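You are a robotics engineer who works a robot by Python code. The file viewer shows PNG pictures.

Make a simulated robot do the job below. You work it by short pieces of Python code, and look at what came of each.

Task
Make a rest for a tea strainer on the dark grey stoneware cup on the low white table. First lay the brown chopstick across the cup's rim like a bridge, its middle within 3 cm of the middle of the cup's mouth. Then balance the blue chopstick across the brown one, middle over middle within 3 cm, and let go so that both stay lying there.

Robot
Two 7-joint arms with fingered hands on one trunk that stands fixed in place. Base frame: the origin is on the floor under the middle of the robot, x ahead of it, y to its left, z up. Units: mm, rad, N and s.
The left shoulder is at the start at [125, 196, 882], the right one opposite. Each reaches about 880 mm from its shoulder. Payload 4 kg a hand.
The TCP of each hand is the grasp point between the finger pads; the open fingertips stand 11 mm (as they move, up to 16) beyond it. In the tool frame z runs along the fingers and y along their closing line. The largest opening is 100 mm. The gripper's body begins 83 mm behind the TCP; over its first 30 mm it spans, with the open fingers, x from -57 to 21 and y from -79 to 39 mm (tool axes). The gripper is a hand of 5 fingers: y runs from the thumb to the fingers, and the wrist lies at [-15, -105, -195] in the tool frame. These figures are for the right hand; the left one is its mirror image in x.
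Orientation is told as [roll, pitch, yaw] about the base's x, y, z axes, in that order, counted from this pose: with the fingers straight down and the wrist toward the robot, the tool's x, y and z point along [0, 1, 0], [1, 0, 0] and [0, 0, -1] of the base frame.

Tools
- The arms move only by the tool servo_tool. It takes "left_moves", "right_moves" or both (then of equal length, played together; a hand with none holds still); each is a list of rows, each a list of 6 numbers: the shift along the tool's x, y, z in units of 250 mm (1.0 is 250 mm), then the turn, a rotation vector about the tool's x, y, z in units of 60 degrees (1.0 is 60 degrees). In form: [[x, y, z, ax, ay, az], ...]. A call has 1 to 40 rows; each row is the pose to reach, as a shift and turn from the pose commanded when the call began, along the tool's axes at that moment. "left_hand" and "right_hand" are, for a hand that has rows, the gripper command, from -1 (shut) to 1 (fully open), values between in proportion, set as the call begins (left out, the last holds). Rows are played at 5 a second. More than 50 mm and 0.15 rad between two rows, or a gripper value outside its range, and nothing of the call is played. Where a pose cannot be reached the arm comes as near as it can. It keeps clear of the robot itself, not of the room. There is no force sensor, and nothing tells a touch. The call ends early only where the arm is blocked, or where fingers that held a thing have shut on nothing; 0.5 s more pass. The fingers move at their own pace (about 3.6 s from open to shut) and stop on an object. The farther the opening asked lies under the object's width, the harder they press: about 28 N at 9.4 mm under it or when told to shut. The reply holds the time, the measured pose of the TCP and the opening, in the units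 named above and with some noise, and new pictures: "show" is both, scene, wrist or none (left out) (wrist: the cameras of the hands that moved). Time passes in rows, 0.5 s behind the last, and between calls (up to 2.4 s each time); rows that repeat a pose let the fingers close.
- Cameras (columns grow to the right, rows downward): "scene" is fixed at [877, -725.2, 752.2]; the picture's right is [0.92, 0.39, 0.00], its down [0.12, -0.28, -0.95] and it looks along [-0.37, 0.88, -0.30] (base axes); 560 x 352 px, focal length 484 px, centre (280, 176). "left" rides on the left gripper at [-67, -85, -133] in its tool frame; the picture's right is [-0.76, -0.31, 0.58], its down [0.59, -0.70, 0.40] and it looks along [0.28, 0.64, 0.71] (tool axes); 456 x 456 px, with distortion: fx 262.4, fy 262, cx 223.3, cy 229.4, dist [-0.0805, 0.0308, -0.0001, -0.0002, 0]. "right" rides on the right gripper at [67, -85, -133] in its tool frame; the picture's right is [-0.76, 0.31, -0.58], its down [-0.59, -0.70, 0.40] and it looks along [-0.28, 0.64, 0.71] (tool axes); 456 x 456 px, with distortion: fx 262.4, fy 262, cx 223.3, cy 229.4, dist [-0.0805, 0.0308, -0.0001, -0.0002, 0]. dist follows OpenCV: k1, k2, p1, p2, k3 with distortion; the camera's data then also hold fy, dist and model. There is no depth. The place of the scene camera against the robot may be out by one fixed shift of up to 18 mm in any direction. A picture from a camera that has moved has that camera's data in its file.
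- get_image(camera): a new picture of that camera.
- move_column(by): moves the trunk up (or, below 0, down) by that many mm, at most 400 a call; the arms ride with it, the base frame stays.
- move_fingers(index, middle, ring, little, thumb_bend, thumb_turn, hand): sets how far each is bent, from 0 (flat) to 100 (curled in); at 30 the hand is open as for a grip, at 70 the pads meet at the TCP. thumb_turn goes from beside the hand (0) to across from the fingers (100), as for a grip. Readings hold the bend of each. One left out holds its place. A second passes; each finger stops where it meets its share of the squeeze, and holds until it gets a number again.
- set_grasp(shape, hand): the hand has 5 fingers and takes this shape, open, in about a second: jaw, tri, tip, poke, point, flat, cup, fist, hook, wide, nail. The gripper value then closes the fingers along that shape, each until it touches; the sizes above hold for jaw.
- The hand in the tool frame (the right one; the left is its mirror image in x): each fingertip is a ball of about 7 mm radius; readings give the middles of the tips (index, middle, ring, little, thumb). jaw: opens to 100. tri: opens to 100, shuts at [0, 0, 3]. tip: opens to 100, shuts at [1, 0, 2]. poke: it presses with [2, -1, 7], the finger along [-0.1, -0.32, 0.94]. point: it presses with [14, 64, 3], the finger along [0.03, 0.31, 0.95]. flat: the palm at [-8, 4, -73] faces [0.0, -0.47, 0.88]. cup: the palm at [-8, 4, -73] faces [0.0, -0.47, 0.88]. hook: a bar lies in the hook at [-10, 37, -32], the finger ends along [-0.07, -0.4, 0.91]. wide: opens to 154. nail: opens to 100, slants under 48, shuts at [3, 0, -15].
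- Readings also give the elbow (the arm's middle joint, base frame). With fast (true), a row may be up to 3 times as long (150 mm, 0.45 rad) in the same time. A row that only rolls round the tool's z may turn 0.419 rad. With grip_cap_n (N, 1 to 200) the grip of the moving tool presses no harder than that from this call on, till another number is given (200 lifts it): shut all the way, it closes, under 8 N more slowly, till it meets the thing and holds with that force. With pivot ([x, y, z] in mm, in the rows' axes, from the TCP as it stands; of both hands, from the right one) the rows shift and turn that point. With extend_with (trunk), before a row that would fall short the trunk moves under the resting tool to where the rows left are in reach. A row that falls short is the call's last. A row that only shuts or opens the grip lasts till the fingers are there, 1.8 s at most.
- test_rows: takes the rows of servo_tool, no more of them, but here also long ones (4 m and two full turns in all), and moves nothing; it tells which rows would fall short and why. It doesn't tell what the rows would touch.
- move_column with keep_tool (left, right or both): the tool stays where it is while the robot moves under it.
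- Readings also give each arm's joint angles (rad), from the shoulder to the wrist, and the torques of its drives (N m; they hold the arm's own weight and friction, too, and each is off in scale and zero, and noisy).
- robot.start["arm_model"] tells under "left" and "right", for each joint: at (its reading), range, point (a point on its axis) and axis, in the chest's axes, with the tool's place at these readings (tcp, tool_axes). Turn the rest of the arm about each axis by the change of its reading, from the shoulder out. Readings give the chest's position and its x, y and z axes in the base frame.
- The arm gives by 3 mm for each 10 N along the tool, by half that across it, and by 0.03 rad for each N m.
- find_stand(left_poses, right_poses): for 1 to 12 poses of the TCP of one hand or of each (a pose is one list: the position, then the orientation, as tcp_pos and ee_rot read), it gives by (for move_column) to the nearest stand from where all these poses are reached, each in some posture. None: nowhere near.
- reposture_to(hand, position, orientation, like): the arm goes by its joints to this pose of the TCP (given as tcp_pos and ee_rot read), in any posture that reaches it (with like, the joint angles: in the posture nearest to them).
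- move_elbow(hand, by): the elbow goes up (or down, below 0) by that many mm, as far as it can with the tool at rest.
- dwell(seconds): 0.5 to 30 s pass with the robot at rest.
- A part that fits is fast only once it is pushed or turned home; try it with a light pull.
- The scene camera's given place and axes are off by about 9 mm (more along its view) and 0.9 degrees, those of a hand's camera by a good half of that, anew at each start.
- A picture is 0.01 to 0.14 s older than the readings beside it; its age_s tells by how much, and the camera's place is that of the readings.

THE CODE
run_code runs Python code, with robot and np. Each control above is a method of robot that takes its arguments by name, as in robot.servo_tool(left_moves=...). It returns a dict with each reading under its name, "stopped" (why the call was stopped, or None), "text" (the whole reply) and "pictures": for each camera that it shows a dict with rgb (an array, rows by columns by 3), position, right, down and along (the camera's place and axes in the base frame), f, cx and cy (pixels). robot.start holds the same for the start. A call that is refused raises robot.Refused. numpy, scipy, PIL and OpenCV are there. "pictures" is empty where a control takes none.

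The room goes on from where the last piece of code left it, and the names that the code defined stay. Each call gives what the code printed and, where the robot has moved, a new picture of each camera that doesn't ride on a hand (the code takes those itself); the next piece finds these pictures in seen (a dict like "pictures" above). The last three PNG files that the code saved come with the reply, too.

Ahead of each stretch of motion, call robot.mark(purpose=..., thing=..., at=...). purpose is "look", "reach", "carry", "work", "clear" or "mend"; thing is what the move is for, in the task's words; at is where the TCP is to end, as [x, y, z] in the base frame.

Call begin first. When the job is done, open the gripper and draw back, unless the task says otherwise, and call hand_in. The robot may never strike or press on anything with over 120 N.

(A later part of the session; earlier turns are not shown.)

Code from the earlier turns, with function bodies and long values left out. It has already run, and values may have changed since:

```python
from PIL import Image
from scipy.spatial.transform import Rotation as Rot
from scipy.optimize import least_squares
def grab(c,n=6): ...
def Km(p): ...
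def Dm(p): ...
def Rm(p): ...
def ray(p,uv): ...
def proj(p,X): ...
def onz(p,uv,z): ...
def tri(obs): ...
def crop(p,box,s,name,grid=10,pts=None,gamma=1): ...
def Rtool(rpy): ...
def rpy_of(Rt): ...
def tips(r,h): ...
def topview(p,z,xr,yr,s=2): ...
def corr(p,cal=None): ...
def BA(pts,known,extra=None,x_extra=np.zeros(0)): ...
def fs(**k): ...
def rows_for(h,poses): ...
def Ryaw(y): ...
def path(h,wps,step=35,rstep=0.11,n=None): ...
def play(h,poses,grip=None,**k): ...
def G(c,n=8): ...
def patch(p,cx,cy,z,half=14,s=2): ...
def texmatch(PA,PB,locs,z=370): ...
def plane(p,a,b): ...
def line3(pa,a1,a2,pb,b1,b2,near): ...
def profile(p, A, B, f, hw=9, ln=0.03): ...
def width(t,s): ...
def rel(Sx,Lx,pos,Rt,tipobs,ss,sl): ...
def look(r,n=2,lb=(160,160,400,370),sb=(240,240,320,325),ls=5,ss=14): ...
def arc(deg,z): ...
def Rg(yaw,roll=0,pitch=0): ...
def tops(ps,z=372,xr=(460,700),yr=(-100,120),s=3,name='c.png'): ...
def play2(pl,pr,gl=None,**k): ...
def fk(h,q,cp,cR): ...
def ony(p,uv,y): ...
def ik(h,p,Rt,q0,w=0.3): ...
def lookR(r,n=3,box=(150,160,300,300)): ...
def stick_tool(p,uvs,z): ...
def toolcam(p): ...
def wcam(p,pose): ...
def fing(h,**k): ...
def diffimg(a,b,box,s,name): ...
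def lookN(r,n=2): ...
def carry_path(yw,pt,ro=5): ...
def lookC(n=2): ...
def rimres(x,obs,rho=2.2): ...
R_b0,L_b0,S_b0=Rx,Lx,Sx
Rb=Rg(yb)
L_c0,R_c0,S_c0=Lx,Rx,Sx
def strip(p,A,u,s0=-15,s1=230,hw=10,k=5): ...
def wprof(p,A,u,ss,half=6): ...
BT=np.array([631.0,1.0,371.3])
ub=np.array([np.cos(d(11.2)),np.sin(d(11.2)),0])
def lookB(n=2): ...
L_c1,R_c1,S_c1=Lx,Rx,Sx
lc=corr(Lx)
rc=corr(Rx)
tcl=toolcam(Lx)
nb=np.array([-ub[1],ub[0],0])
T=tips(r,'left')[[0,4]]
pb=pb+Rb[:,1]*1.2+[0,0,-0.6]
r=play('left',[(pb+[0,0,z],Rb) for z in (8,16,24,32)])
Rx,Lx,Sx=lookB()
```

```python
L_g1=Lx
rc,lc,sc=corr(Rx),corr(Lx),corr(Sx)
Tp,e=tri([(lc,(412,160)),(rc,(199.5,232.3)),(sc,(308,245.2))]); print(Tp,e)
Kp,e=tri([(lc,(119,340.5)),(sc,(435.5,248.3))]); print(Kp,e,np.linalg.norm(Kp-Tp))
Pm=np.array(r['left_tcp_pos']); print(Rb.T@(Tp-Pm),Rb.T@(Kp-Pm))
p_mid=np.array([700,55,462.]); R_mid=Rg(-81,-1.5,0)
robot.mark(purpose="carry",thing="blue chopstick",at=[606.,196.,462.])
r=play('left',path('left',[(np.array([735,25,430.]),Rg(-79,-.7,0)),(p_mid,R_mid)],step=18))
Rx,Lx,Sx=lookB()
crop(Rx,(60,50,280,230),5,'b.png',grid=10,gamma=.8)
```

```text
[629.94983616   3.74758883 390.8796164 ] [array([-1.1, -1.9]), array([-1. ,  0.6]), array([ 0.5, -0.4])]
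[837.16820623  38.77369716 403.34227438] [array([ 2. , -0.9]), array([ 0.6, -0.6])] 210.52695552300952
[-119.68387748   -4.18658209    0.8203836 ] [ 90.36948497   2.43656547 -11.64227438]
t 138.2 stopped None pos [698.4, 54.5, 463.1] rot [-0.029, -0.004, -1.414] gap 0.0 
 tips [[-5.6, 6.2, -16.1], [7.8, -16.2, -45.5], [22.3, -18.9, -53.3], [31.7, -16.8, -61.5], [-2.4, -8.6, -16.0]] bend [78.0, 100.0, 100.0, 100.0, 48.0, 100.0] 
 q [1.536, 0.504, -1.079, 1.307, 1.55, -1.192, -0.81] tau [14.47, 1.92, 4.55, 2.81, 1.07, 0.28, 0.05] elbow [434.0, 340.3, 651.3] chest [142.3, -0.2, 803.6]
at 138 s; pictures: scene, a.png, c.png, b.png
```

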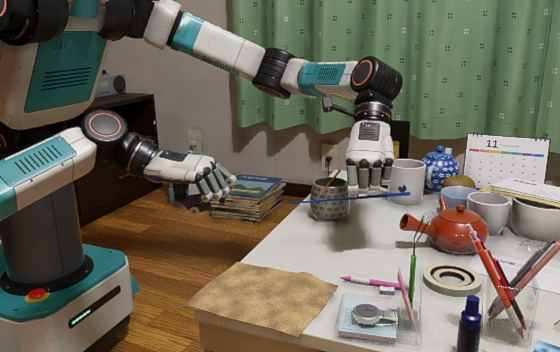

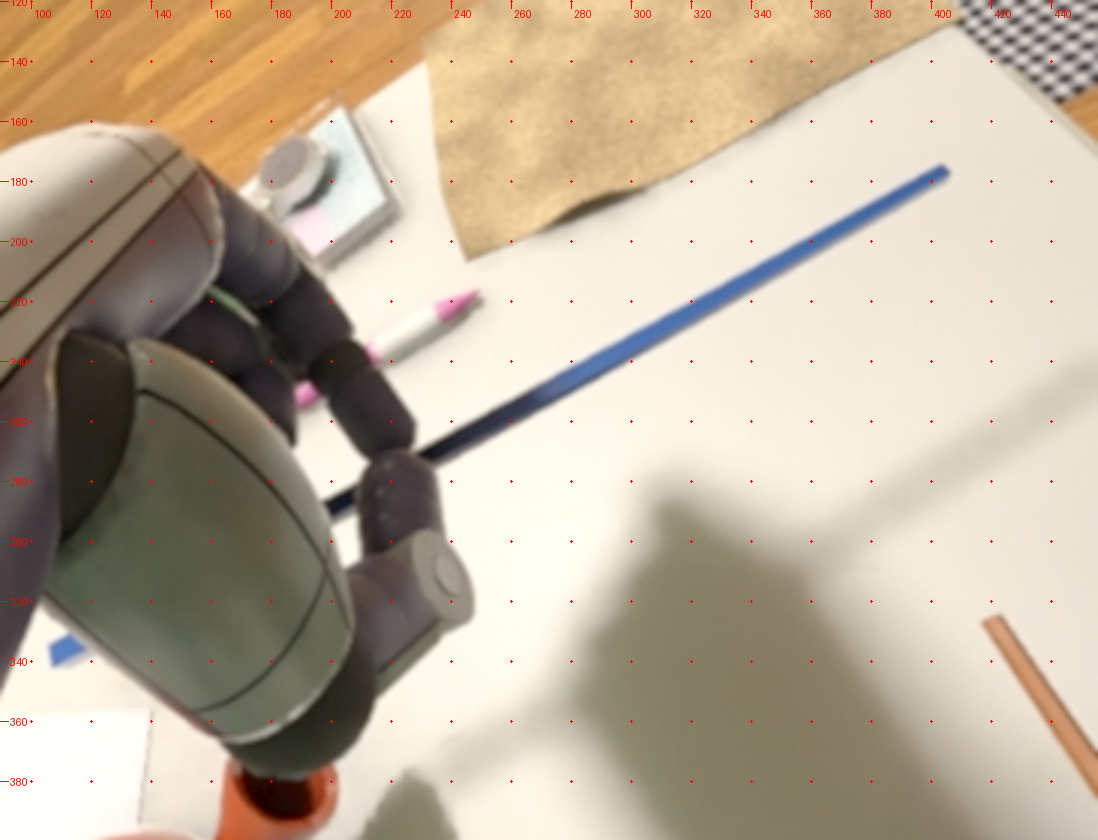

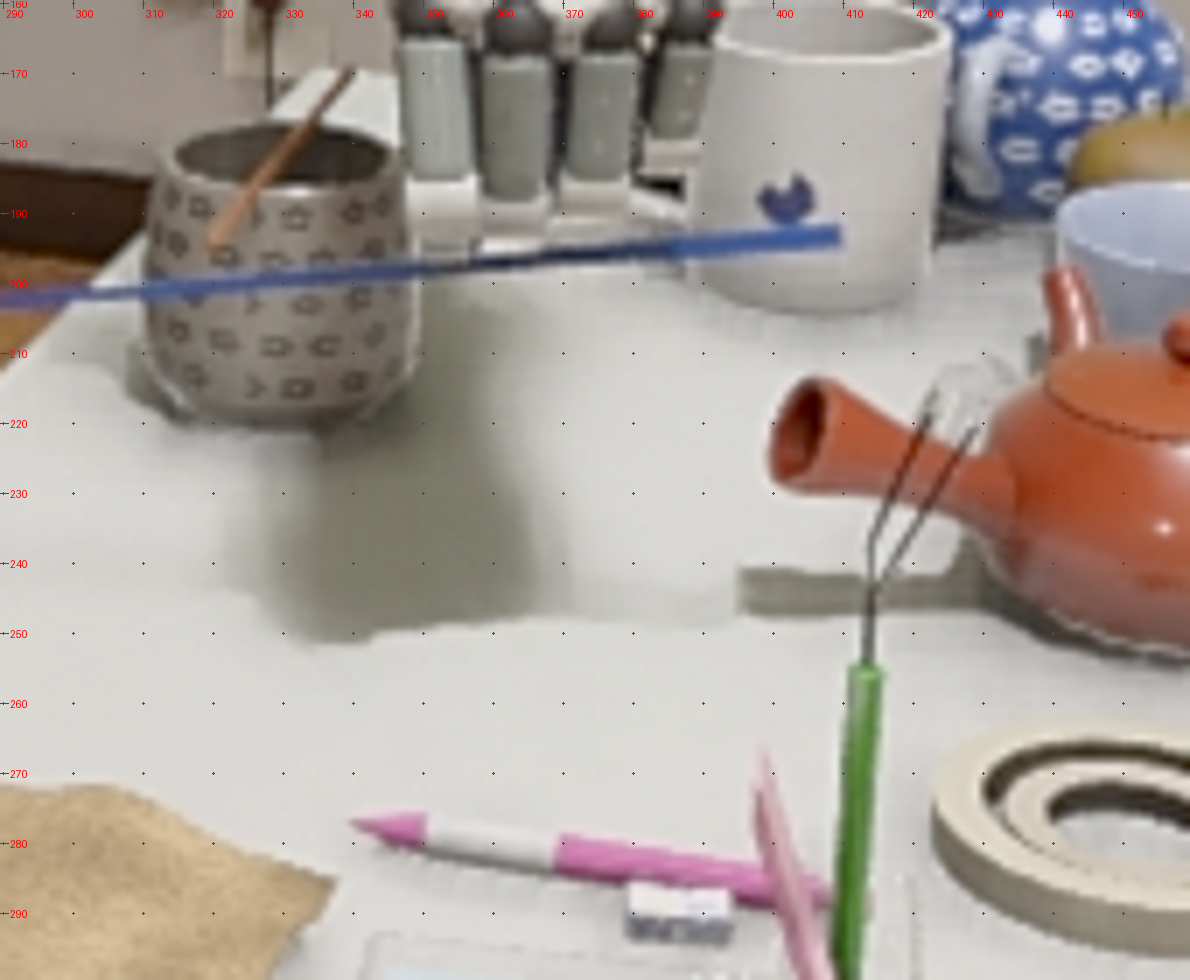

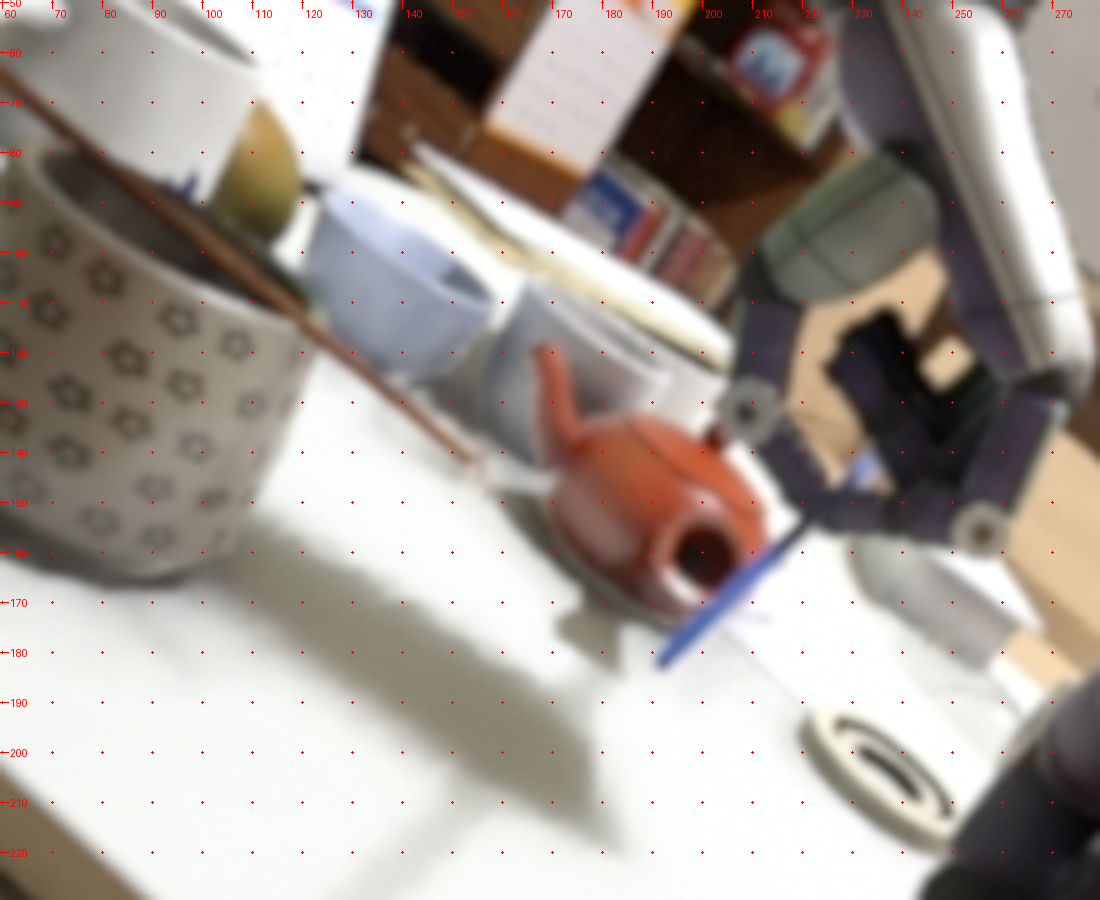

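```python
L_g2=Lx
rc,lc,sc=corr(Rx),corr(Lx),corr(Sx)
Tp,e=tri([(lc,(405,176.3)),(rc,(191.5,182.5))]); print(Tp,e,proj(sc,Tp))
Kp,e=tri([(lc,(107.5,339)),(sc,(409.7,193.2))]); print(Kp,e,np.linalg.norm(Kp-Tp))
Pm=np.array(r['left_tcp_pos']); Tt,Kt=R_mid.T@(Tp-Pm),R_mid.T@(Kp-Pm); print(Tt,Kt)
ut=(Kt-Tt)/np.linalg.norm(Kt-Tt); print(ut,np.degrees(np.arcsin(ut[1:])))
print('brown tip',tri([(lc,(420,326)),(rc,(155.5,144.3)),(sc,(319.6,194.3))]))
crop(Sx,(270,170,420,220),8,'c.png',grid=10,gamma=.7)
Lx=G('left',1); diffimg(L_g2,Lx,(90,120,456,400),3,'a.png')
```

```text
[583.89412261  38.00997799 452.05617759] [array([-1.8, -1.3]), array([-1.1, -0.2])] [[290.15494473 201.96073835]]
[787.34396031  67.97597723 482.69012948] [array([ 1.7, -0.7]), array([ 0.5, -0.5])] 207.91401246633484
[-115.34699505   -1.6256632    14.06807552] [ 89.41338402   0.60383526 -21.93821669]
[ 0.98483203  0.01072318 -0.17317877] [ 0.61440448 -9.97269096]
brown tip (array([617.38600363, 107.70069164, 446.95334489]), [array([-4. , -4.6]), array([-1.9, -0.9]), array([ 0.3, -0. ])])
at 138 s; pictures: c.png, a.png
```

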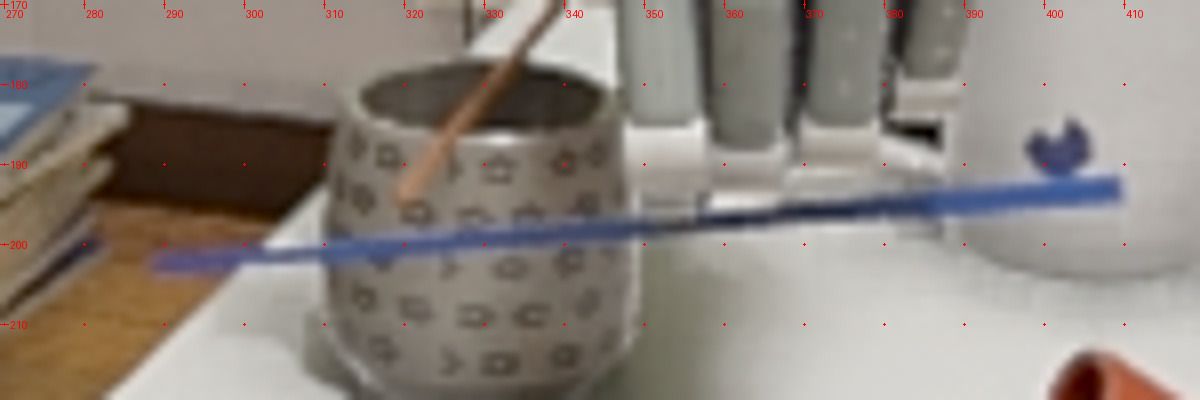

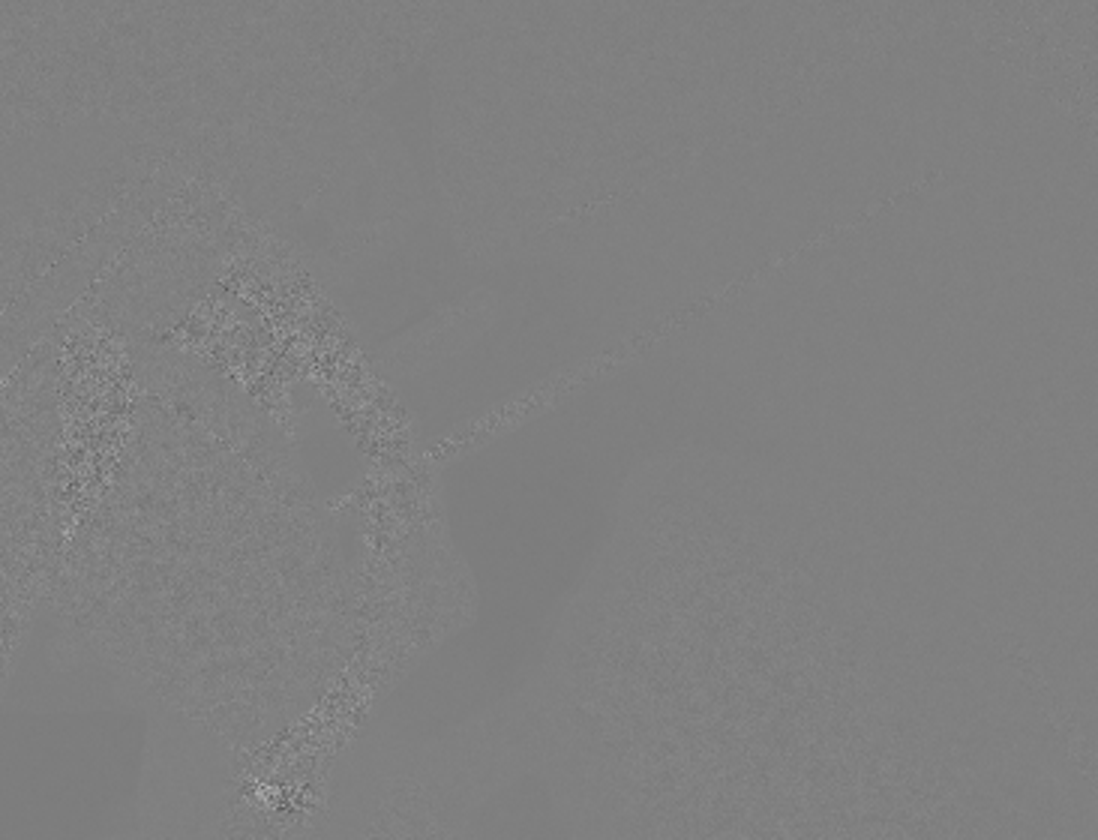

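```python
Rp=Rg(-86,-10,0); ct=np.array([5.1,-0.3,-7.2]); XB=np.array([613.3,195,451.])
pp=XB+[0,0,14]-Rp@ct; print(pp)
ps=path('left',[(np.array([680,85,470.]),Rg(-82,-7,0)),(np.array([628,165,467.]),Rg(-85,-10,0)),(pp,Rp)],step=20,rstep=0.06)
t=robot.test_rows(left_moves=rows_for('left',ps+[(pp-[0,0,18],Rp)]))['text']; print(len(ps),t)
def lookD(n=3):
    Rx=G('right',n);Lx=G('left',n);Sx=G('scene',n)
    crop(Lx,(90,140,430,440),4,'a.png',grid=10,gamma=.6)
    crop(Rx,(0,20,170,170),7,'b.png',grid=10,gamma=.7)
    crop(Sx,(265,150,385,225),10,'c.png',grid=10,gamma=.7)
    return Rx,Lx,Sx
if t.startswith('every'):
    robot.mark(purpose="carry",thing="blue chopstick",at=[float(v) for v in pp])
    r=play('left',ps)
    Rx,Lx,Sx=lookD()
```

```text
[607.06342072 194.26316332 458.79498988]
11 every row is in reach
left fingertips at the last pose, as now bent (base frame): [[605.0, 188.0, 458.0], [622.0, 211.0, 485.0], [638.0, 216.0, 490.0], [648.0, 214.0, 496.0], [606.0, 202.0, 458.0]]
t 140.8 stopped None pos [607.2, 195.0, 459.8] rot [-0.174, -0.002, -1.497] gap 0.0 
 tips [[-5.6, 6.2, -16.1], [7.8, -16.2, -45.5], [22.3, -18.9, -53.3], [31.7, -16.8, -61.5], [-2.4, -8.6, -16.0]] bend [78.0, 100.0, 100.0, 100.0, 48.0, 100.0] 
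 q [1.407, 0.866, -1.014, 1.52, 1.796, -1.342, -0.977] tau [11.2, 6.35, 4.86, 1.96, 1.28, 0.18, -0.07] elbow [363.3, 440.5, 660.4] chest [141.9, -0.1, 804.3]
at 141 s; pictures: scene, a.png, b.png, c.png
```

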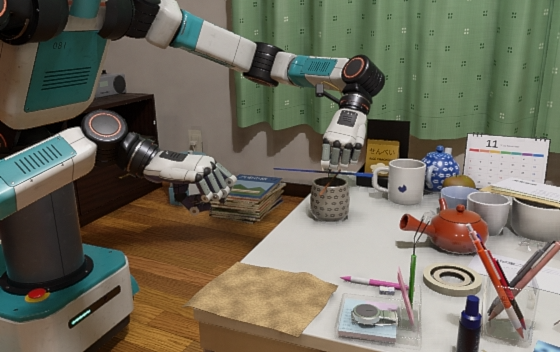

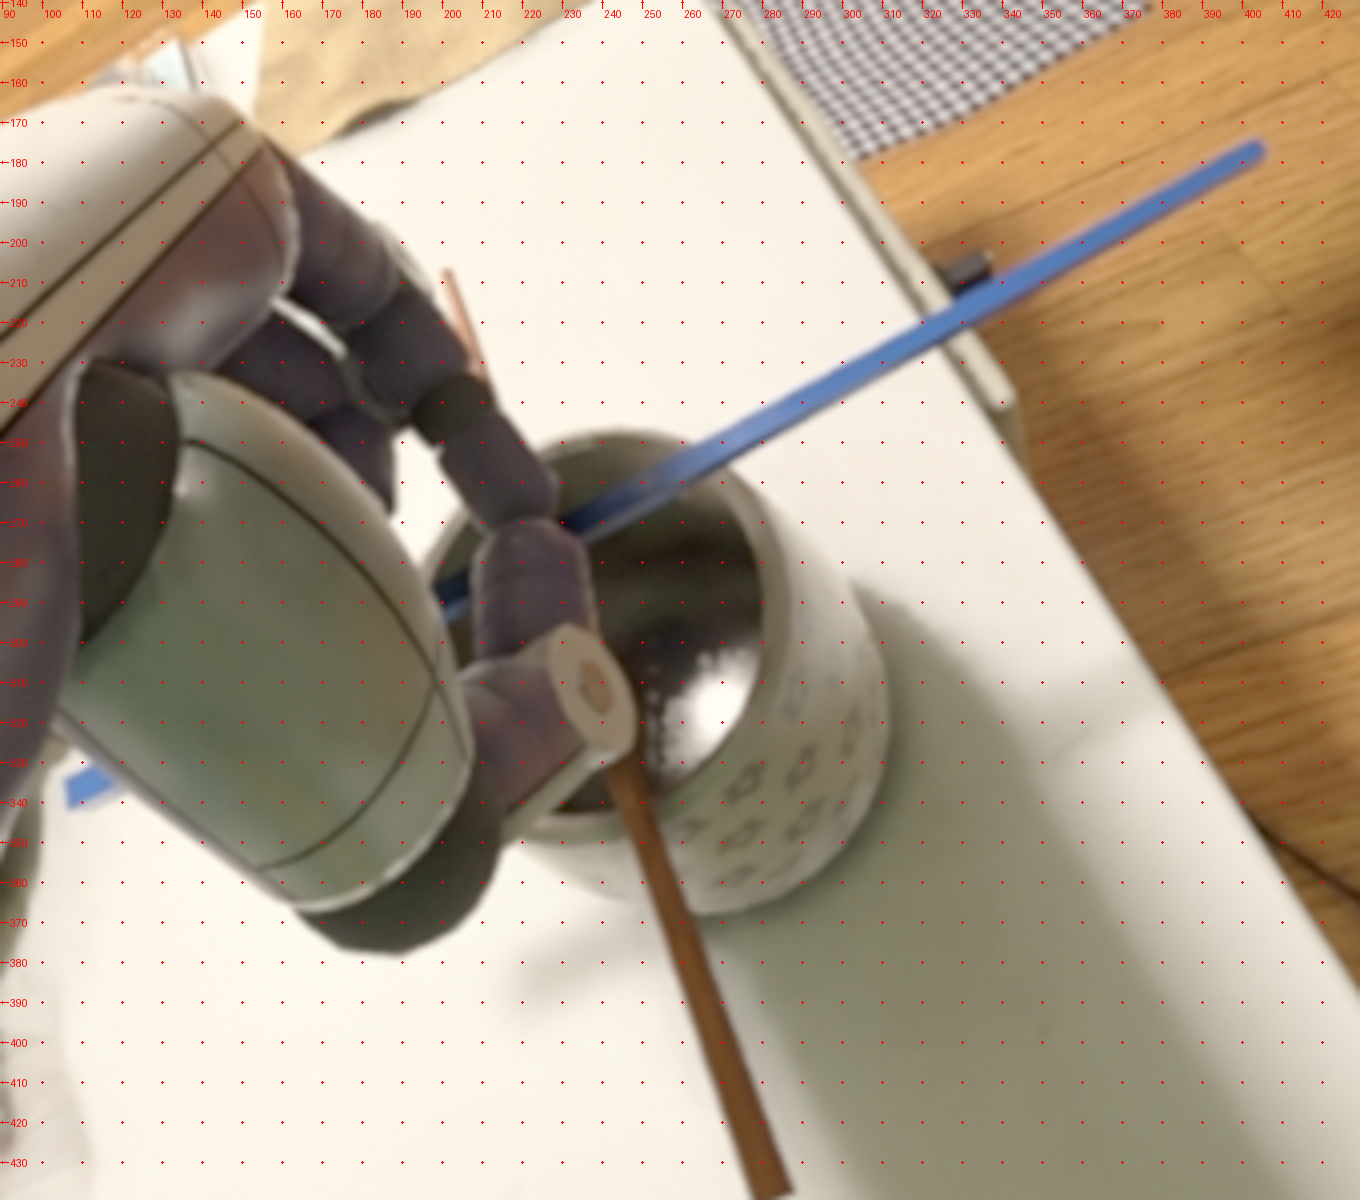

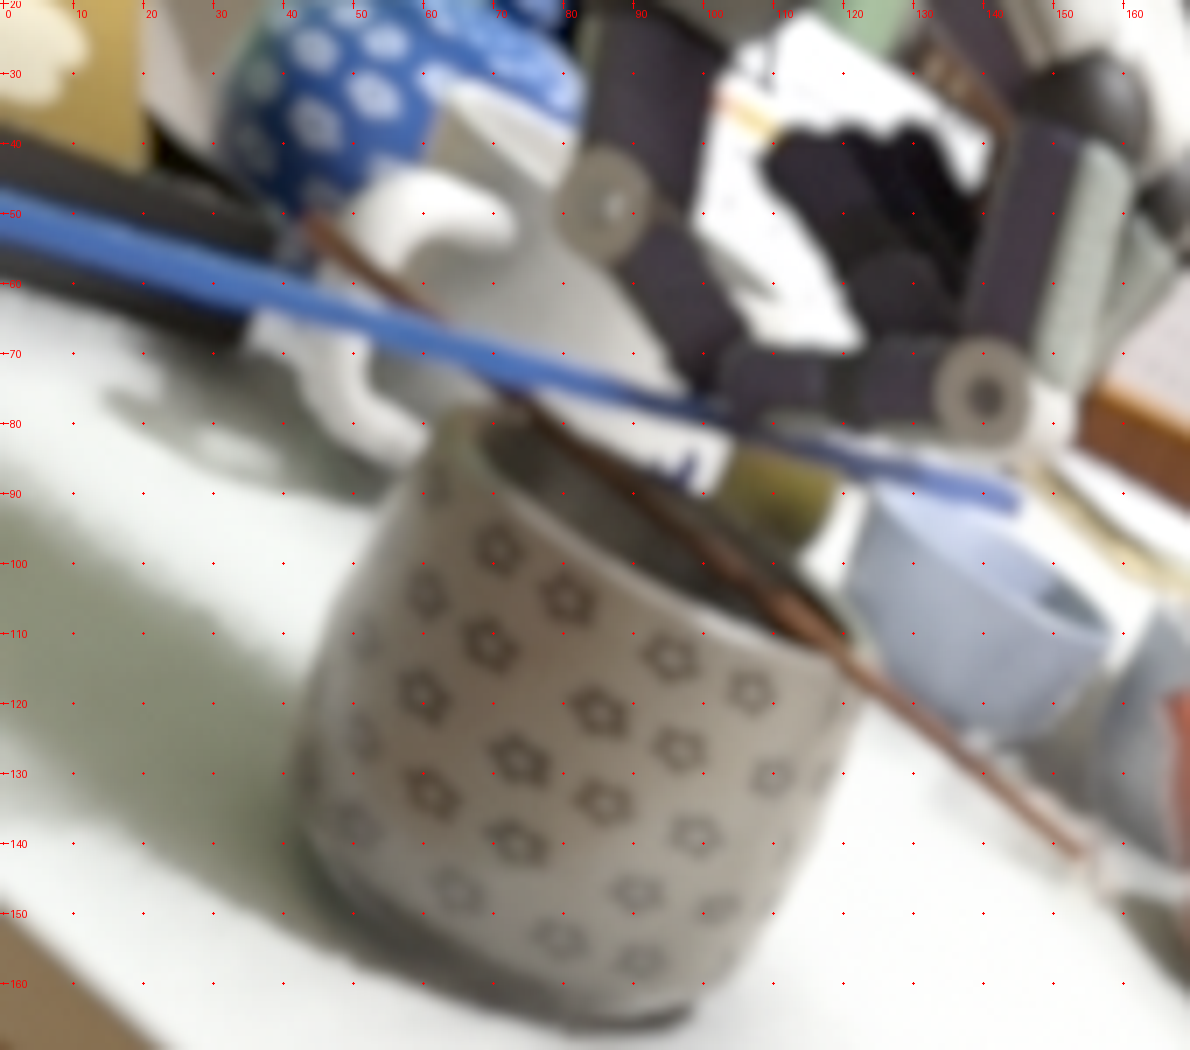

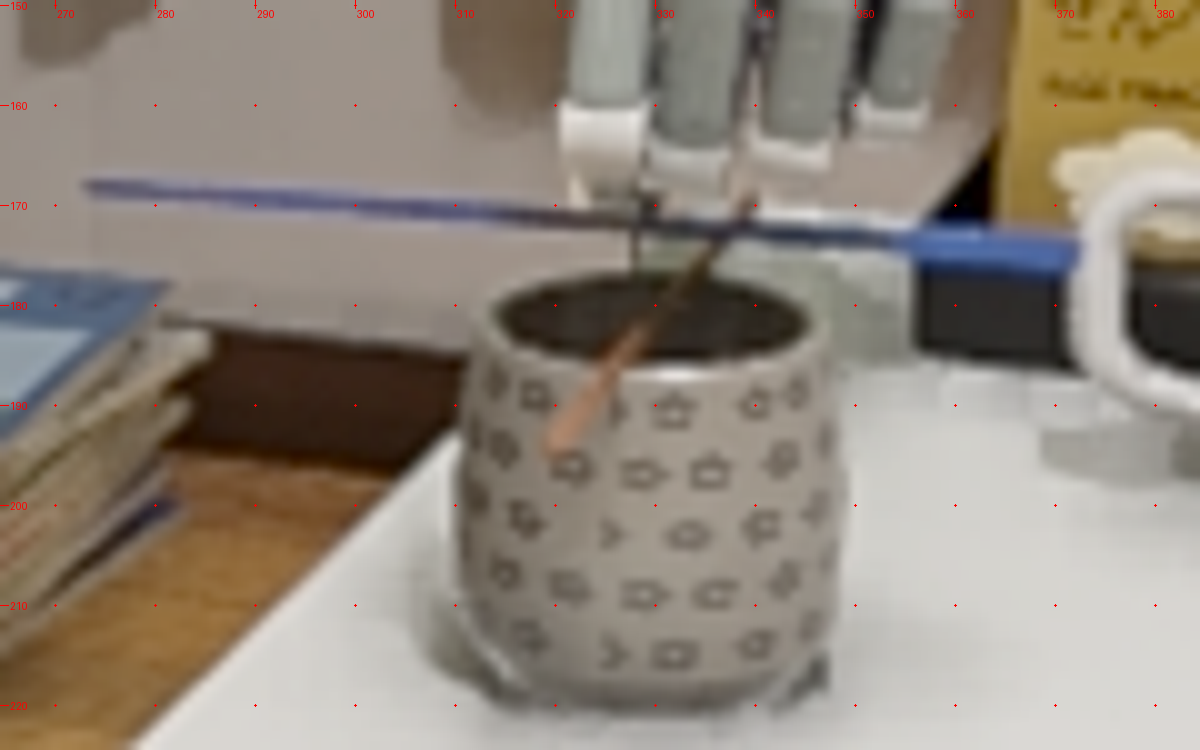

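```python
L_p0,R_p0,S_p0=Lx,Rx,Sx
def pert(p,x):
    q=dict(p); M=Rm(p); q['position']=p['position']+M@x[:3]; M=M@Rot.from_rotvec(x[3:]).as_matrix(); q['right'],q['down'],q['along']=M.T; return q
def bundle(cams,obs,lines=()):
    names=['T','K','A','B']
    X0=np.array([tri([(cams[c],uv) for c,uv in obs[n].items()])[0] for n in names])
    def un(x): return x[:12].reshape(4,3),{'l':cams['l'],'r':pert(cams['r'],x[12:18]),'s':pert(cams['s'],x[18:24])}
    def f(x):
        X,cs=un(x); o=[]
        for n,Xi in zip(names,X):
            for c,uv in obs[n].items(): o+=list((proj(cs[c],Xi)[0]-uv)/(0.3 if c=='s' else 0.6))
        for c,i,j,uv in lines:
            dd=ray(cs[c],uv); nn=np.cross(X[j]-X[i],dd); nn/=np.linalg.norm(nn); o.append((X[i]-cs[c]['position'])@nn/0.5)
        o+=list(x[12:15]/3)+list(x[15:18]/.008)+list(x[18:21]/4)+list(x[21:24]/.004)
        o+=[(np.linalg.norm(X[0]-X[1])-210.3)/1,(X[2,2]-X[3,2]-1)/1]
        return np.array(o)
    s=least_squares(f,np.r_[X0.ravel(),np.zeros(12)],x_scale=np.r_[np.ones(12),[1,1,1,.003,.003,.003]*2]); X,cs=un(s.x)
    T,K,A,B=X; u=(K-T)/np.linalg.norm(K-T); v=(B-A)/np.linalg.norm(B-A)
    st=np.linalg.solve(np.c_[u[:2],-v[:2]],(A-T)[:2])
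    print(X.round(1),'cost',round(s.cost,1),'len',np.linalg.norm(K-T).round(1),np.linalg.norm(B-A).round(1))
    print('s blue',st[0].round(1),'s brown',st[1].round(1),'dz centres',((T+u*st[0])-(A+v*st[1]))[2].round(1),'tilt',np.degrees(np.arcsin(u[2])).round(2),'angle',np.degrees(np.arccos(u@v)).round(1))
    return X,cs
cams={'l':corr(Lx),'r':corr(Rx),'s':corr(Sx)}
obs={'T':{'l':(404.7,176.3),'s':(272.9,168.1)},'K':{'l':(106.5,338),'s':(372.6,174.8),'r':(144.8,91.5)},
     'A':{'l':(283,438),'s':(339.3,169.6),'r':(43.5,52)},'B':{'l':(201,207),'s':(319.6,194.3),'r':(156.5,144.8)}}
X,cs=bundle(cams,obs,[('r',0,1,(2,50.3)),('r',0,1,(60,67)),('r',2,3,(140,131))])
print(tips(r,'left')[[0,4]].round(1))
crop(Lx,(260,415,305,456),20,'a.png',grid=5,gamma=.6)
crop(Lx,(95,320,135,355),20,'b.png',grid=5,gamma=.9)
crop(Lx,(380,160,420,195),20,'c.png',grid=5,gamma=.9)
```

```text
[[488.6 188.1 464.9]
 [698.8 200.3 467.9]
 [607.9 279.7 446.3]
 [616.7 109.2 445.7]] cost 12.5 len 210.6 170.7
s blue 123.8 s brown 84.5 dz centres 20.7 tilt 0.81 angle 90.4
[[604.9 188.6 476.6]
 [607.  203.6 476. ]]
at 141 s; pictures: a.png, b.png, c.png
```

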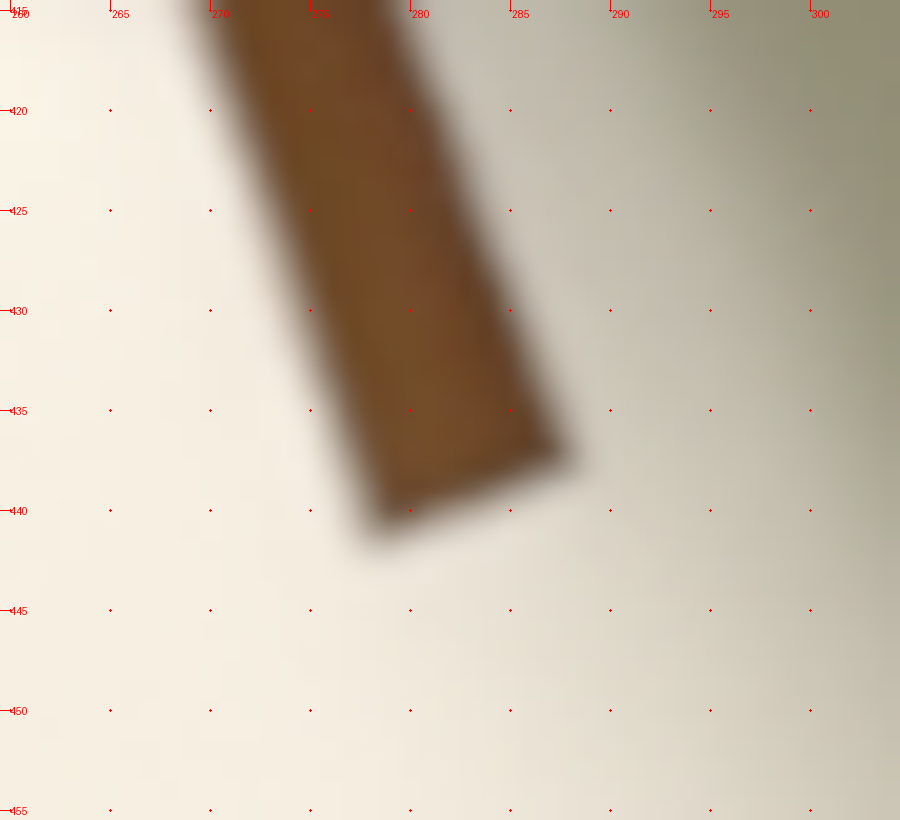

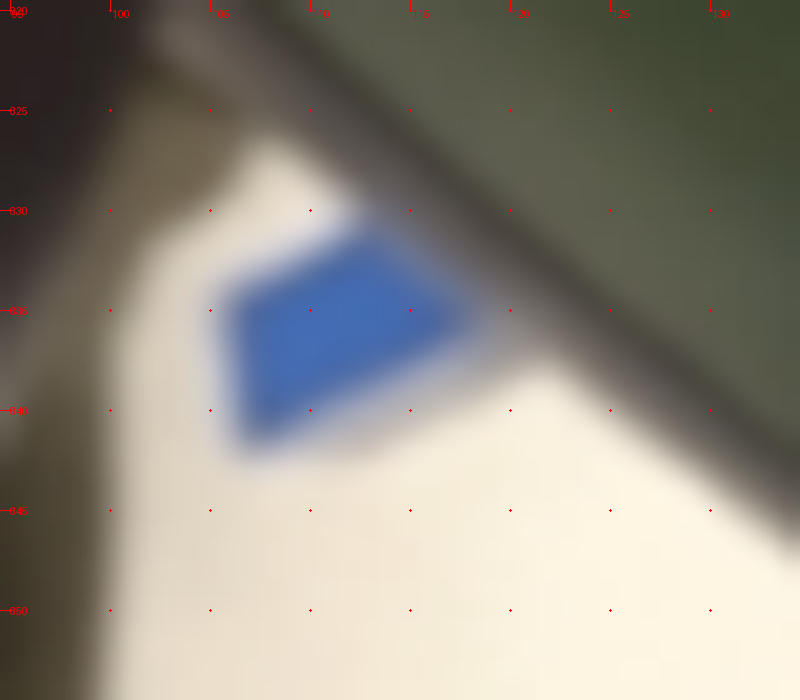

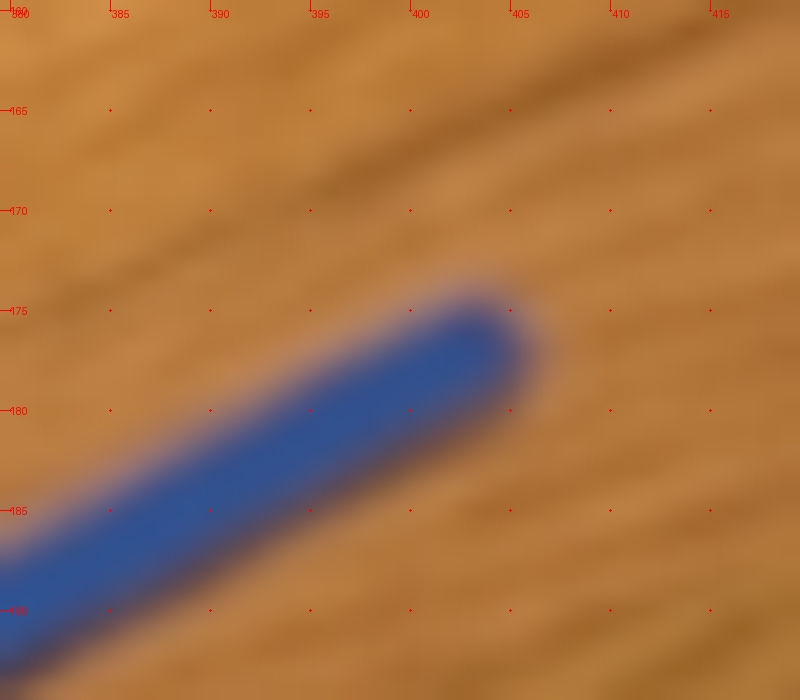

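```python
obs['T']['l']=(404.3,177.3); obs['K']['l']=(108.7,338.2); obs['A']['l']=(283,439.5)
X,cs=bundle(cams,obs,[('r',0,1,(2,50.3)),('r',0,1,(60,67)),('r',2,3,(140,131))])
T,K,A,B=X; u=(K-T)/np.linalg.norm(K-T)
def onplane(p,uv,P,n):
    dd=ray(p,uv); return p['position']+dd*((P-p['position'])@n)/(dd@n)
c=[onplane(cams['l'],uv,K,u)-K for uv in [(105.3,334),(106.6,342.3),(112.3,342.5)]]; print(np.round(c,2),np.linalg.norm(c[0]-c[1]),np.linalg.norm(c[2]-c[1]))
q=corr(L_c1); P_=onz(q,(403,159.8),371)
c=[onplane(q,uv,P_,ub)-P_ for uv in [(401.2,156.4),(405.2,159.3),(404.8,163)]]; print(np.round(c,2),np.linalg.norm(c[0]-c[1]),np.linalg.norm(c[2]-c[1]))
# widths along the stick in the air over the white table (linear light)
def wlin(p,T,u,ss,half=5):
    im,el=strip(p,T,u,hw=7); t=np.arange(-7,7,.2); out=[]
    for s_ in ss:
        i=int((s_+15)*5); pr=im[:,i-half*5:i+half*5,0].mean(1); row=[]
        for g in (1,2.2):
            v=(np.clip(pr,0,255)/255)**g; bg=np.interp(t,[t[3],t[-4]],[v[:7].mean(),v[-7:].mean()]); e=1-v/bg
            row.append((e.sum()*.2/np.sort(e)[-10:].mean()))
        out.append(row)
    return np.array(out).T
Pm=np.array(r['left_tcp_pos']); Rm_=Rtool(r['left_ee_rot']); Tt=Rm_.T@(T-Pm); ut=Rm_.T@u
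ss=np.array([7,17,27,37,47,57,67,77,87,97,104])
for p in (L_g2,):
    w=wlin(toolcam(p),Tt,ut,ss); print(w.round(2),[np.polyfit(ss,x,1).round(4) for x in w])
    print(wlin(toolcam(p),Tt,ut,[204],half=2))
im,_=strip(toolcam(L_g2),Tt,ut,hw=7); im2,_=strip(cams['l'],T,u,hw=7); v=(B-A)/np.linalg.norm(B-A); im3,_=strip(cams['l'],A,v,hw=7); im4,_=strip(corr(L_b0),A,v,hw=7)
Image.fromarray(np.clip(np.vstack([im,im2,im3,im4]),0,255).astype(np.uint8)).resize((1225,840)).save('a.png')
```

```text
[[488.7 188.  463.9]
 [698.7 200.2 466.3]
 [608.4 280.2 445. ]
 [616.9 108.5 444.7]] cost 9.3 len 210.4 171.9
s blue 124.1 s brown 85.1 dz centres 20.5 tilt 0.65 angle 90.5
[[ 0.1  -2.34  3.33]
 [-0.22  3.28  2.36]
 [-0.11  2.46 -2.84]] 5.717834228958587 5.272891086856355
[[ 0.21 -1.08  2.02]
 [-0.34  1.72  2.06]
 [-0.22  1.11 -1.84]] 2.856651609924438 3.955333183254076
[[3.26 3.41 3.6  3.8  3.96 4.15 4.44 4.68 4.69 4.67 4.66]
 [3.71 3.87 4.09 4.3  4.46 4.66 4.9  5.09 5.14 5.27 5.34]] [array([0.0162, 3.1993]), array([0.0175, 3.6285])]
[[3.77167954]
 [4.99652181]]
at 141 s; pictures: a.png
```

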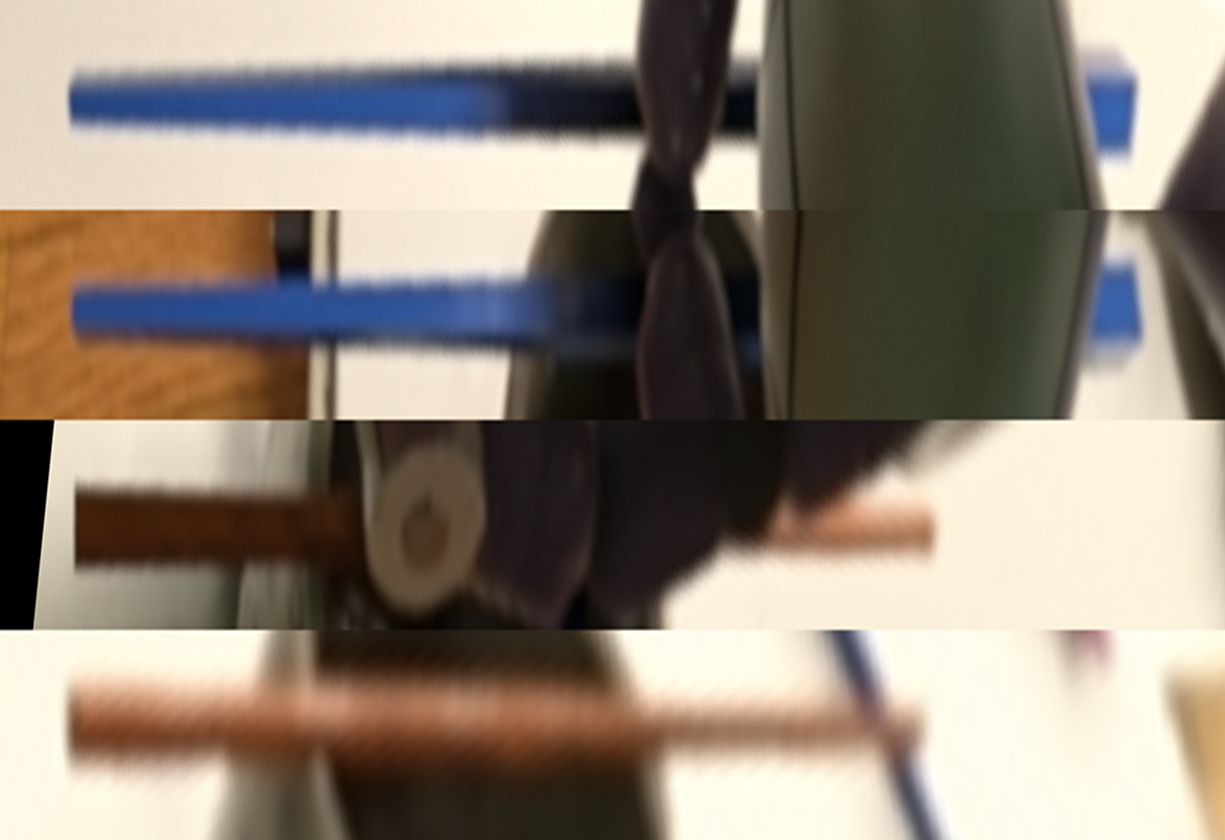

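```python
Rp2=Rg(-86,-10.5,3); ct=Rm_.T@(T+127*u-Pm); print(ct)
pp2=pp+Rp@ct-u*2.9-v*4+[0,0,-12.7]-Rp2@ct
robot.mark(purpose="carry",thing="blue chopstick",at=[float(x) for x in pp2])
r=play('left',path('left',[(pp2,Rp2)],n=4))
Rx,Lx,Sx=lookD()
```

```text
[ 7.16953837  0.25397151 -6.91814988]
t 141.8 stopped None pos [604.1, 197.5, 447.6] rot [-0.188, 0.047, -1.504] gap 0.0 
 tips [[-5.6, 6.2, -16.1], [7.8, -16.2, -45.5], [22.3, -18.9, -53.3], [31.7, -16.8, -61.5], [-2.4, -8.6, -16.0]] bend [78.0, 100.0, 100.0, 100.0, 48.0, 100.0] 
 q [1.41, 0.852, -1.038, 1.506, 1.756, -1.356, -0.963] tau [11.31, 5.78, 4.23, 1.98, 1.04, 0.19, -0.02] elbow [364.5, 439.7, 659.5] chest [141.9, -0.2, 804.3]
at 142 s; pictures: scene, a.png, b.png, c.png
```

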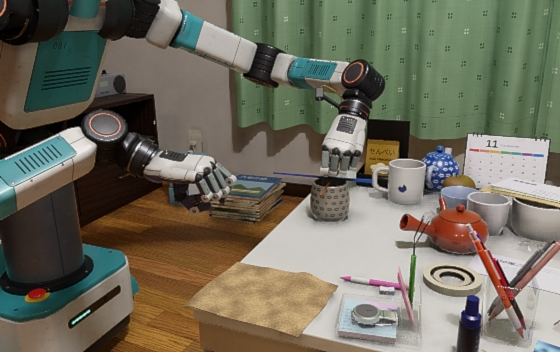

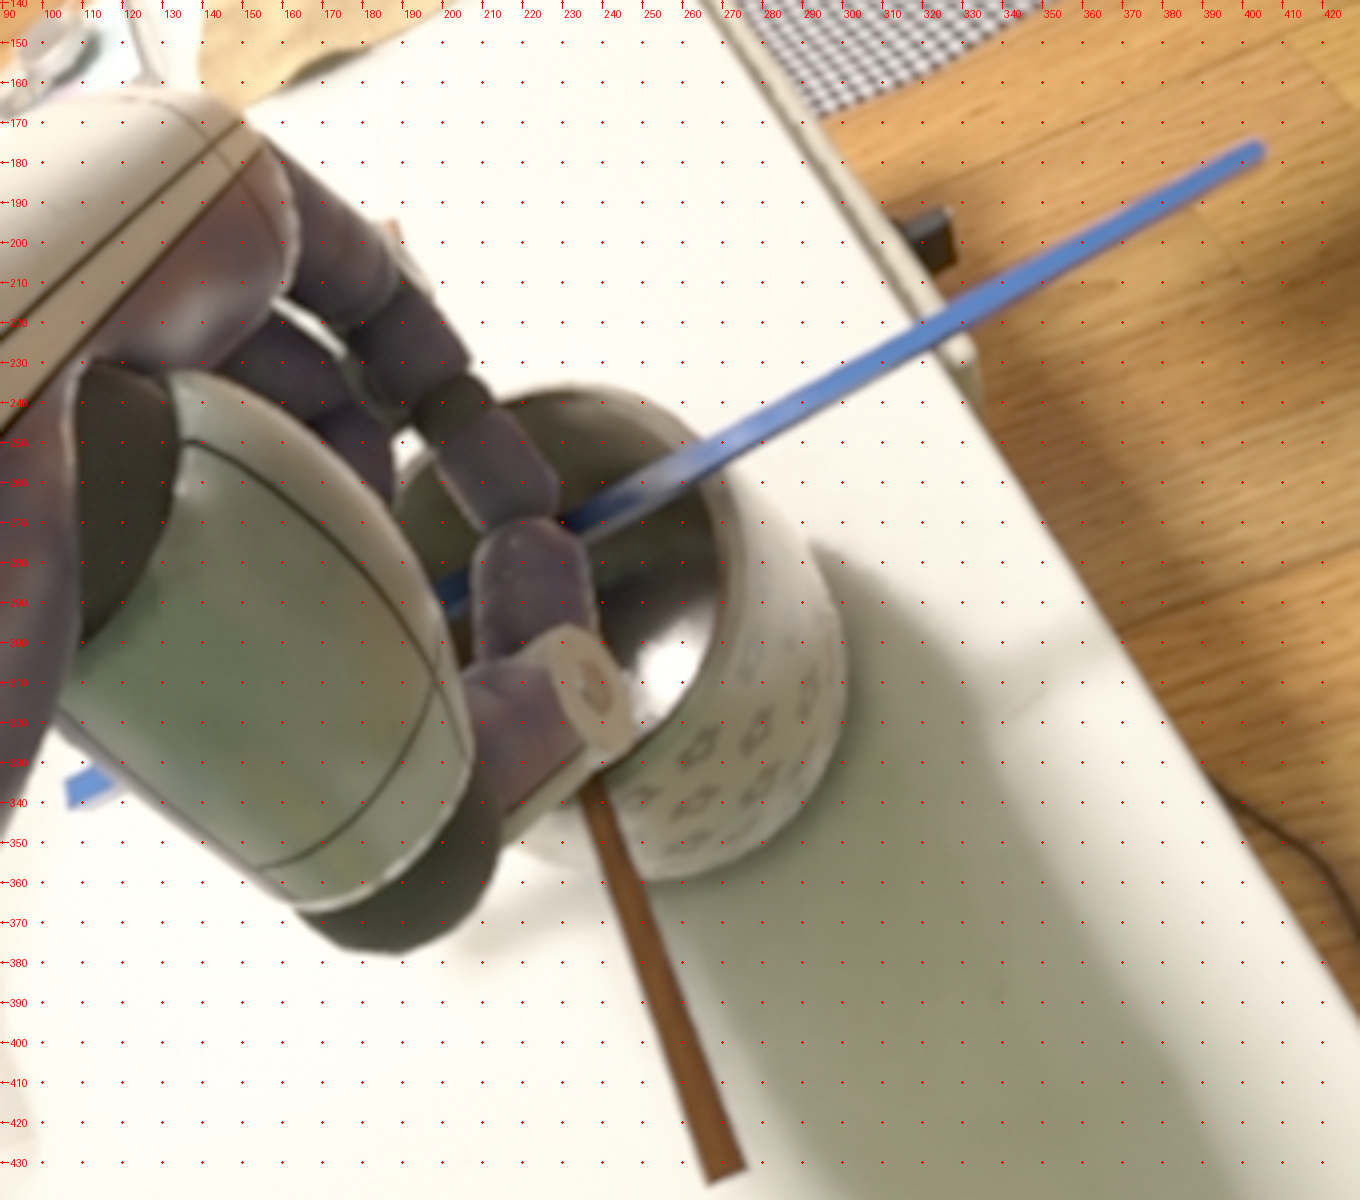

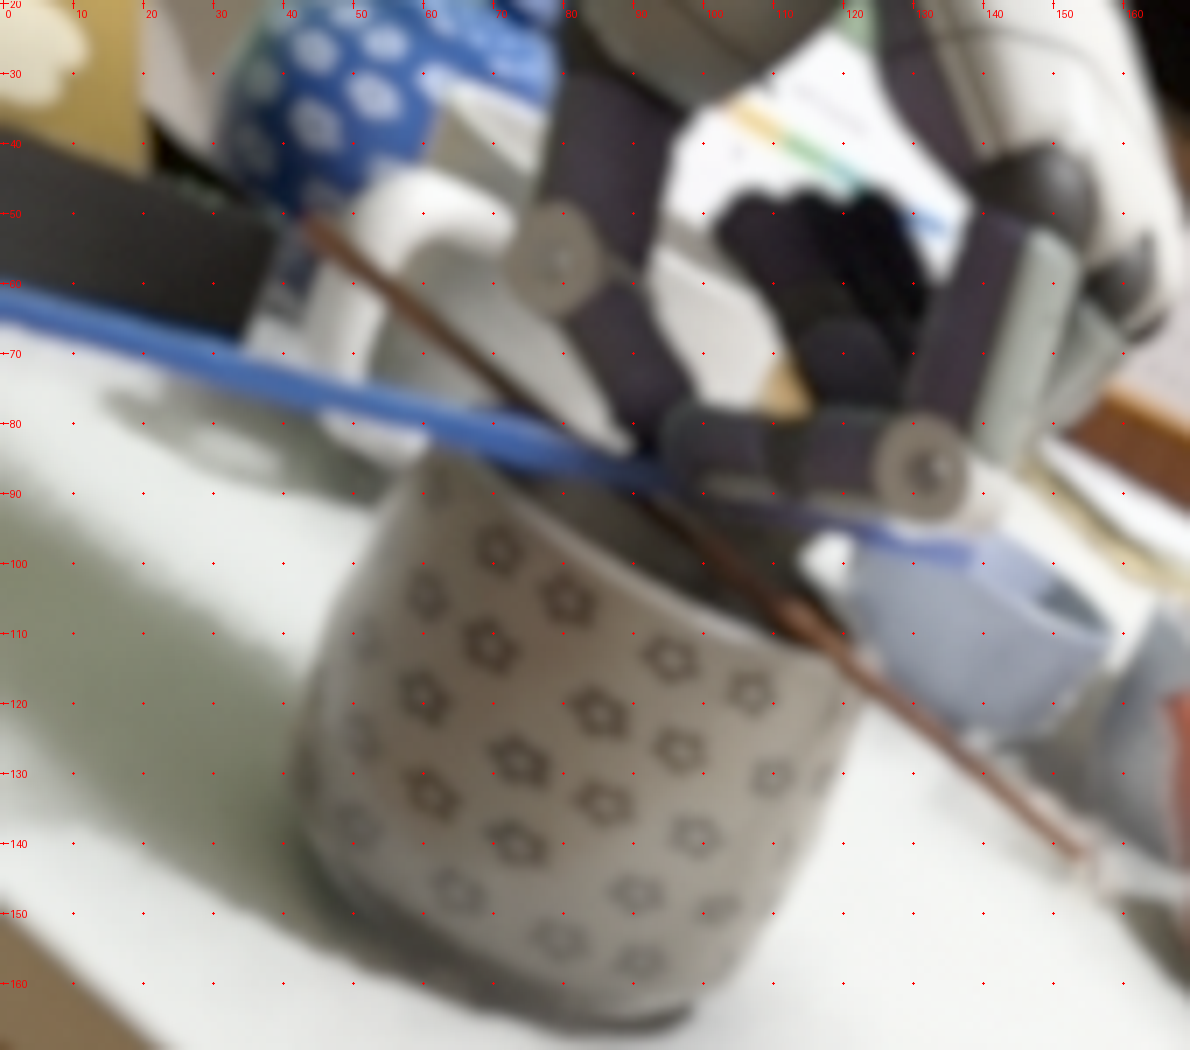

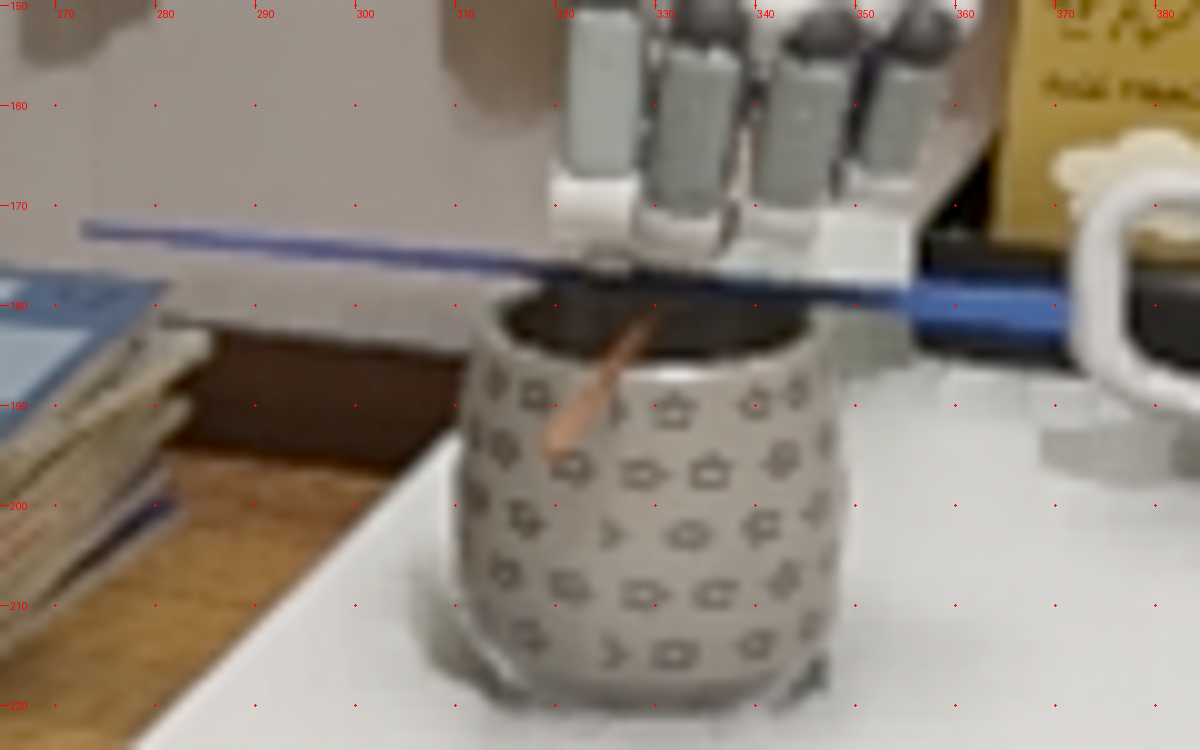

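```python
L_p1,R_p1,S_p1=Lx,Rx,Sx
cams={'l':corr(Lx),'r':corr(Rx),'s':corr(Sx)}
obs={'T':{'l':(404.3,177.3),'s':(272.8,172.4)},'K':{'l':(108.7,338.2),'s':(371.7,180.7),'r':(138.5,98.7)},
     'A':{'l':(271.3,433.8),'s':(339.3,169.6),'r':(43.5,52)},'B':{'l':(187.2,195),'s':(319.6,194.3),'r':(156.5,144.8)}}
X,cs=bundle(cams,obs,[('r',0,1,(2,63.2)),('r',0,1,(50,76.7)),('r',2,3,(140,131)),('r',2,3,(60,64.7))])
crop(Lx,(175,185,205,215),25,'a.png',grid=5,gamma=.9)
crop(Rx,(0,45,90,100),12,'b.png',grid=5,gamma=.7,pts=np.vstack([proj(cs['r'],X[0]+np.linspace(0.1,.6,9)[:,None]*(X[1]-X[0])),proj(cs['r'],X[2]+np.linspace(0,.4,5)[:,None]*(X[3]-X[2]))]))
```

```text
[[486.8 191.8 453.8]
 [697.1 202.9 453.2]
 [608.9 280.3 445.8]
 [617.4 108.7 445.4]] cost 7.4 len 210.6 171.8
s blue 126.4 s brown 81.9 dz centres 7.9 tilt -0.15 angle 90.2
at 142 s; pictures: a.png, b.png
```

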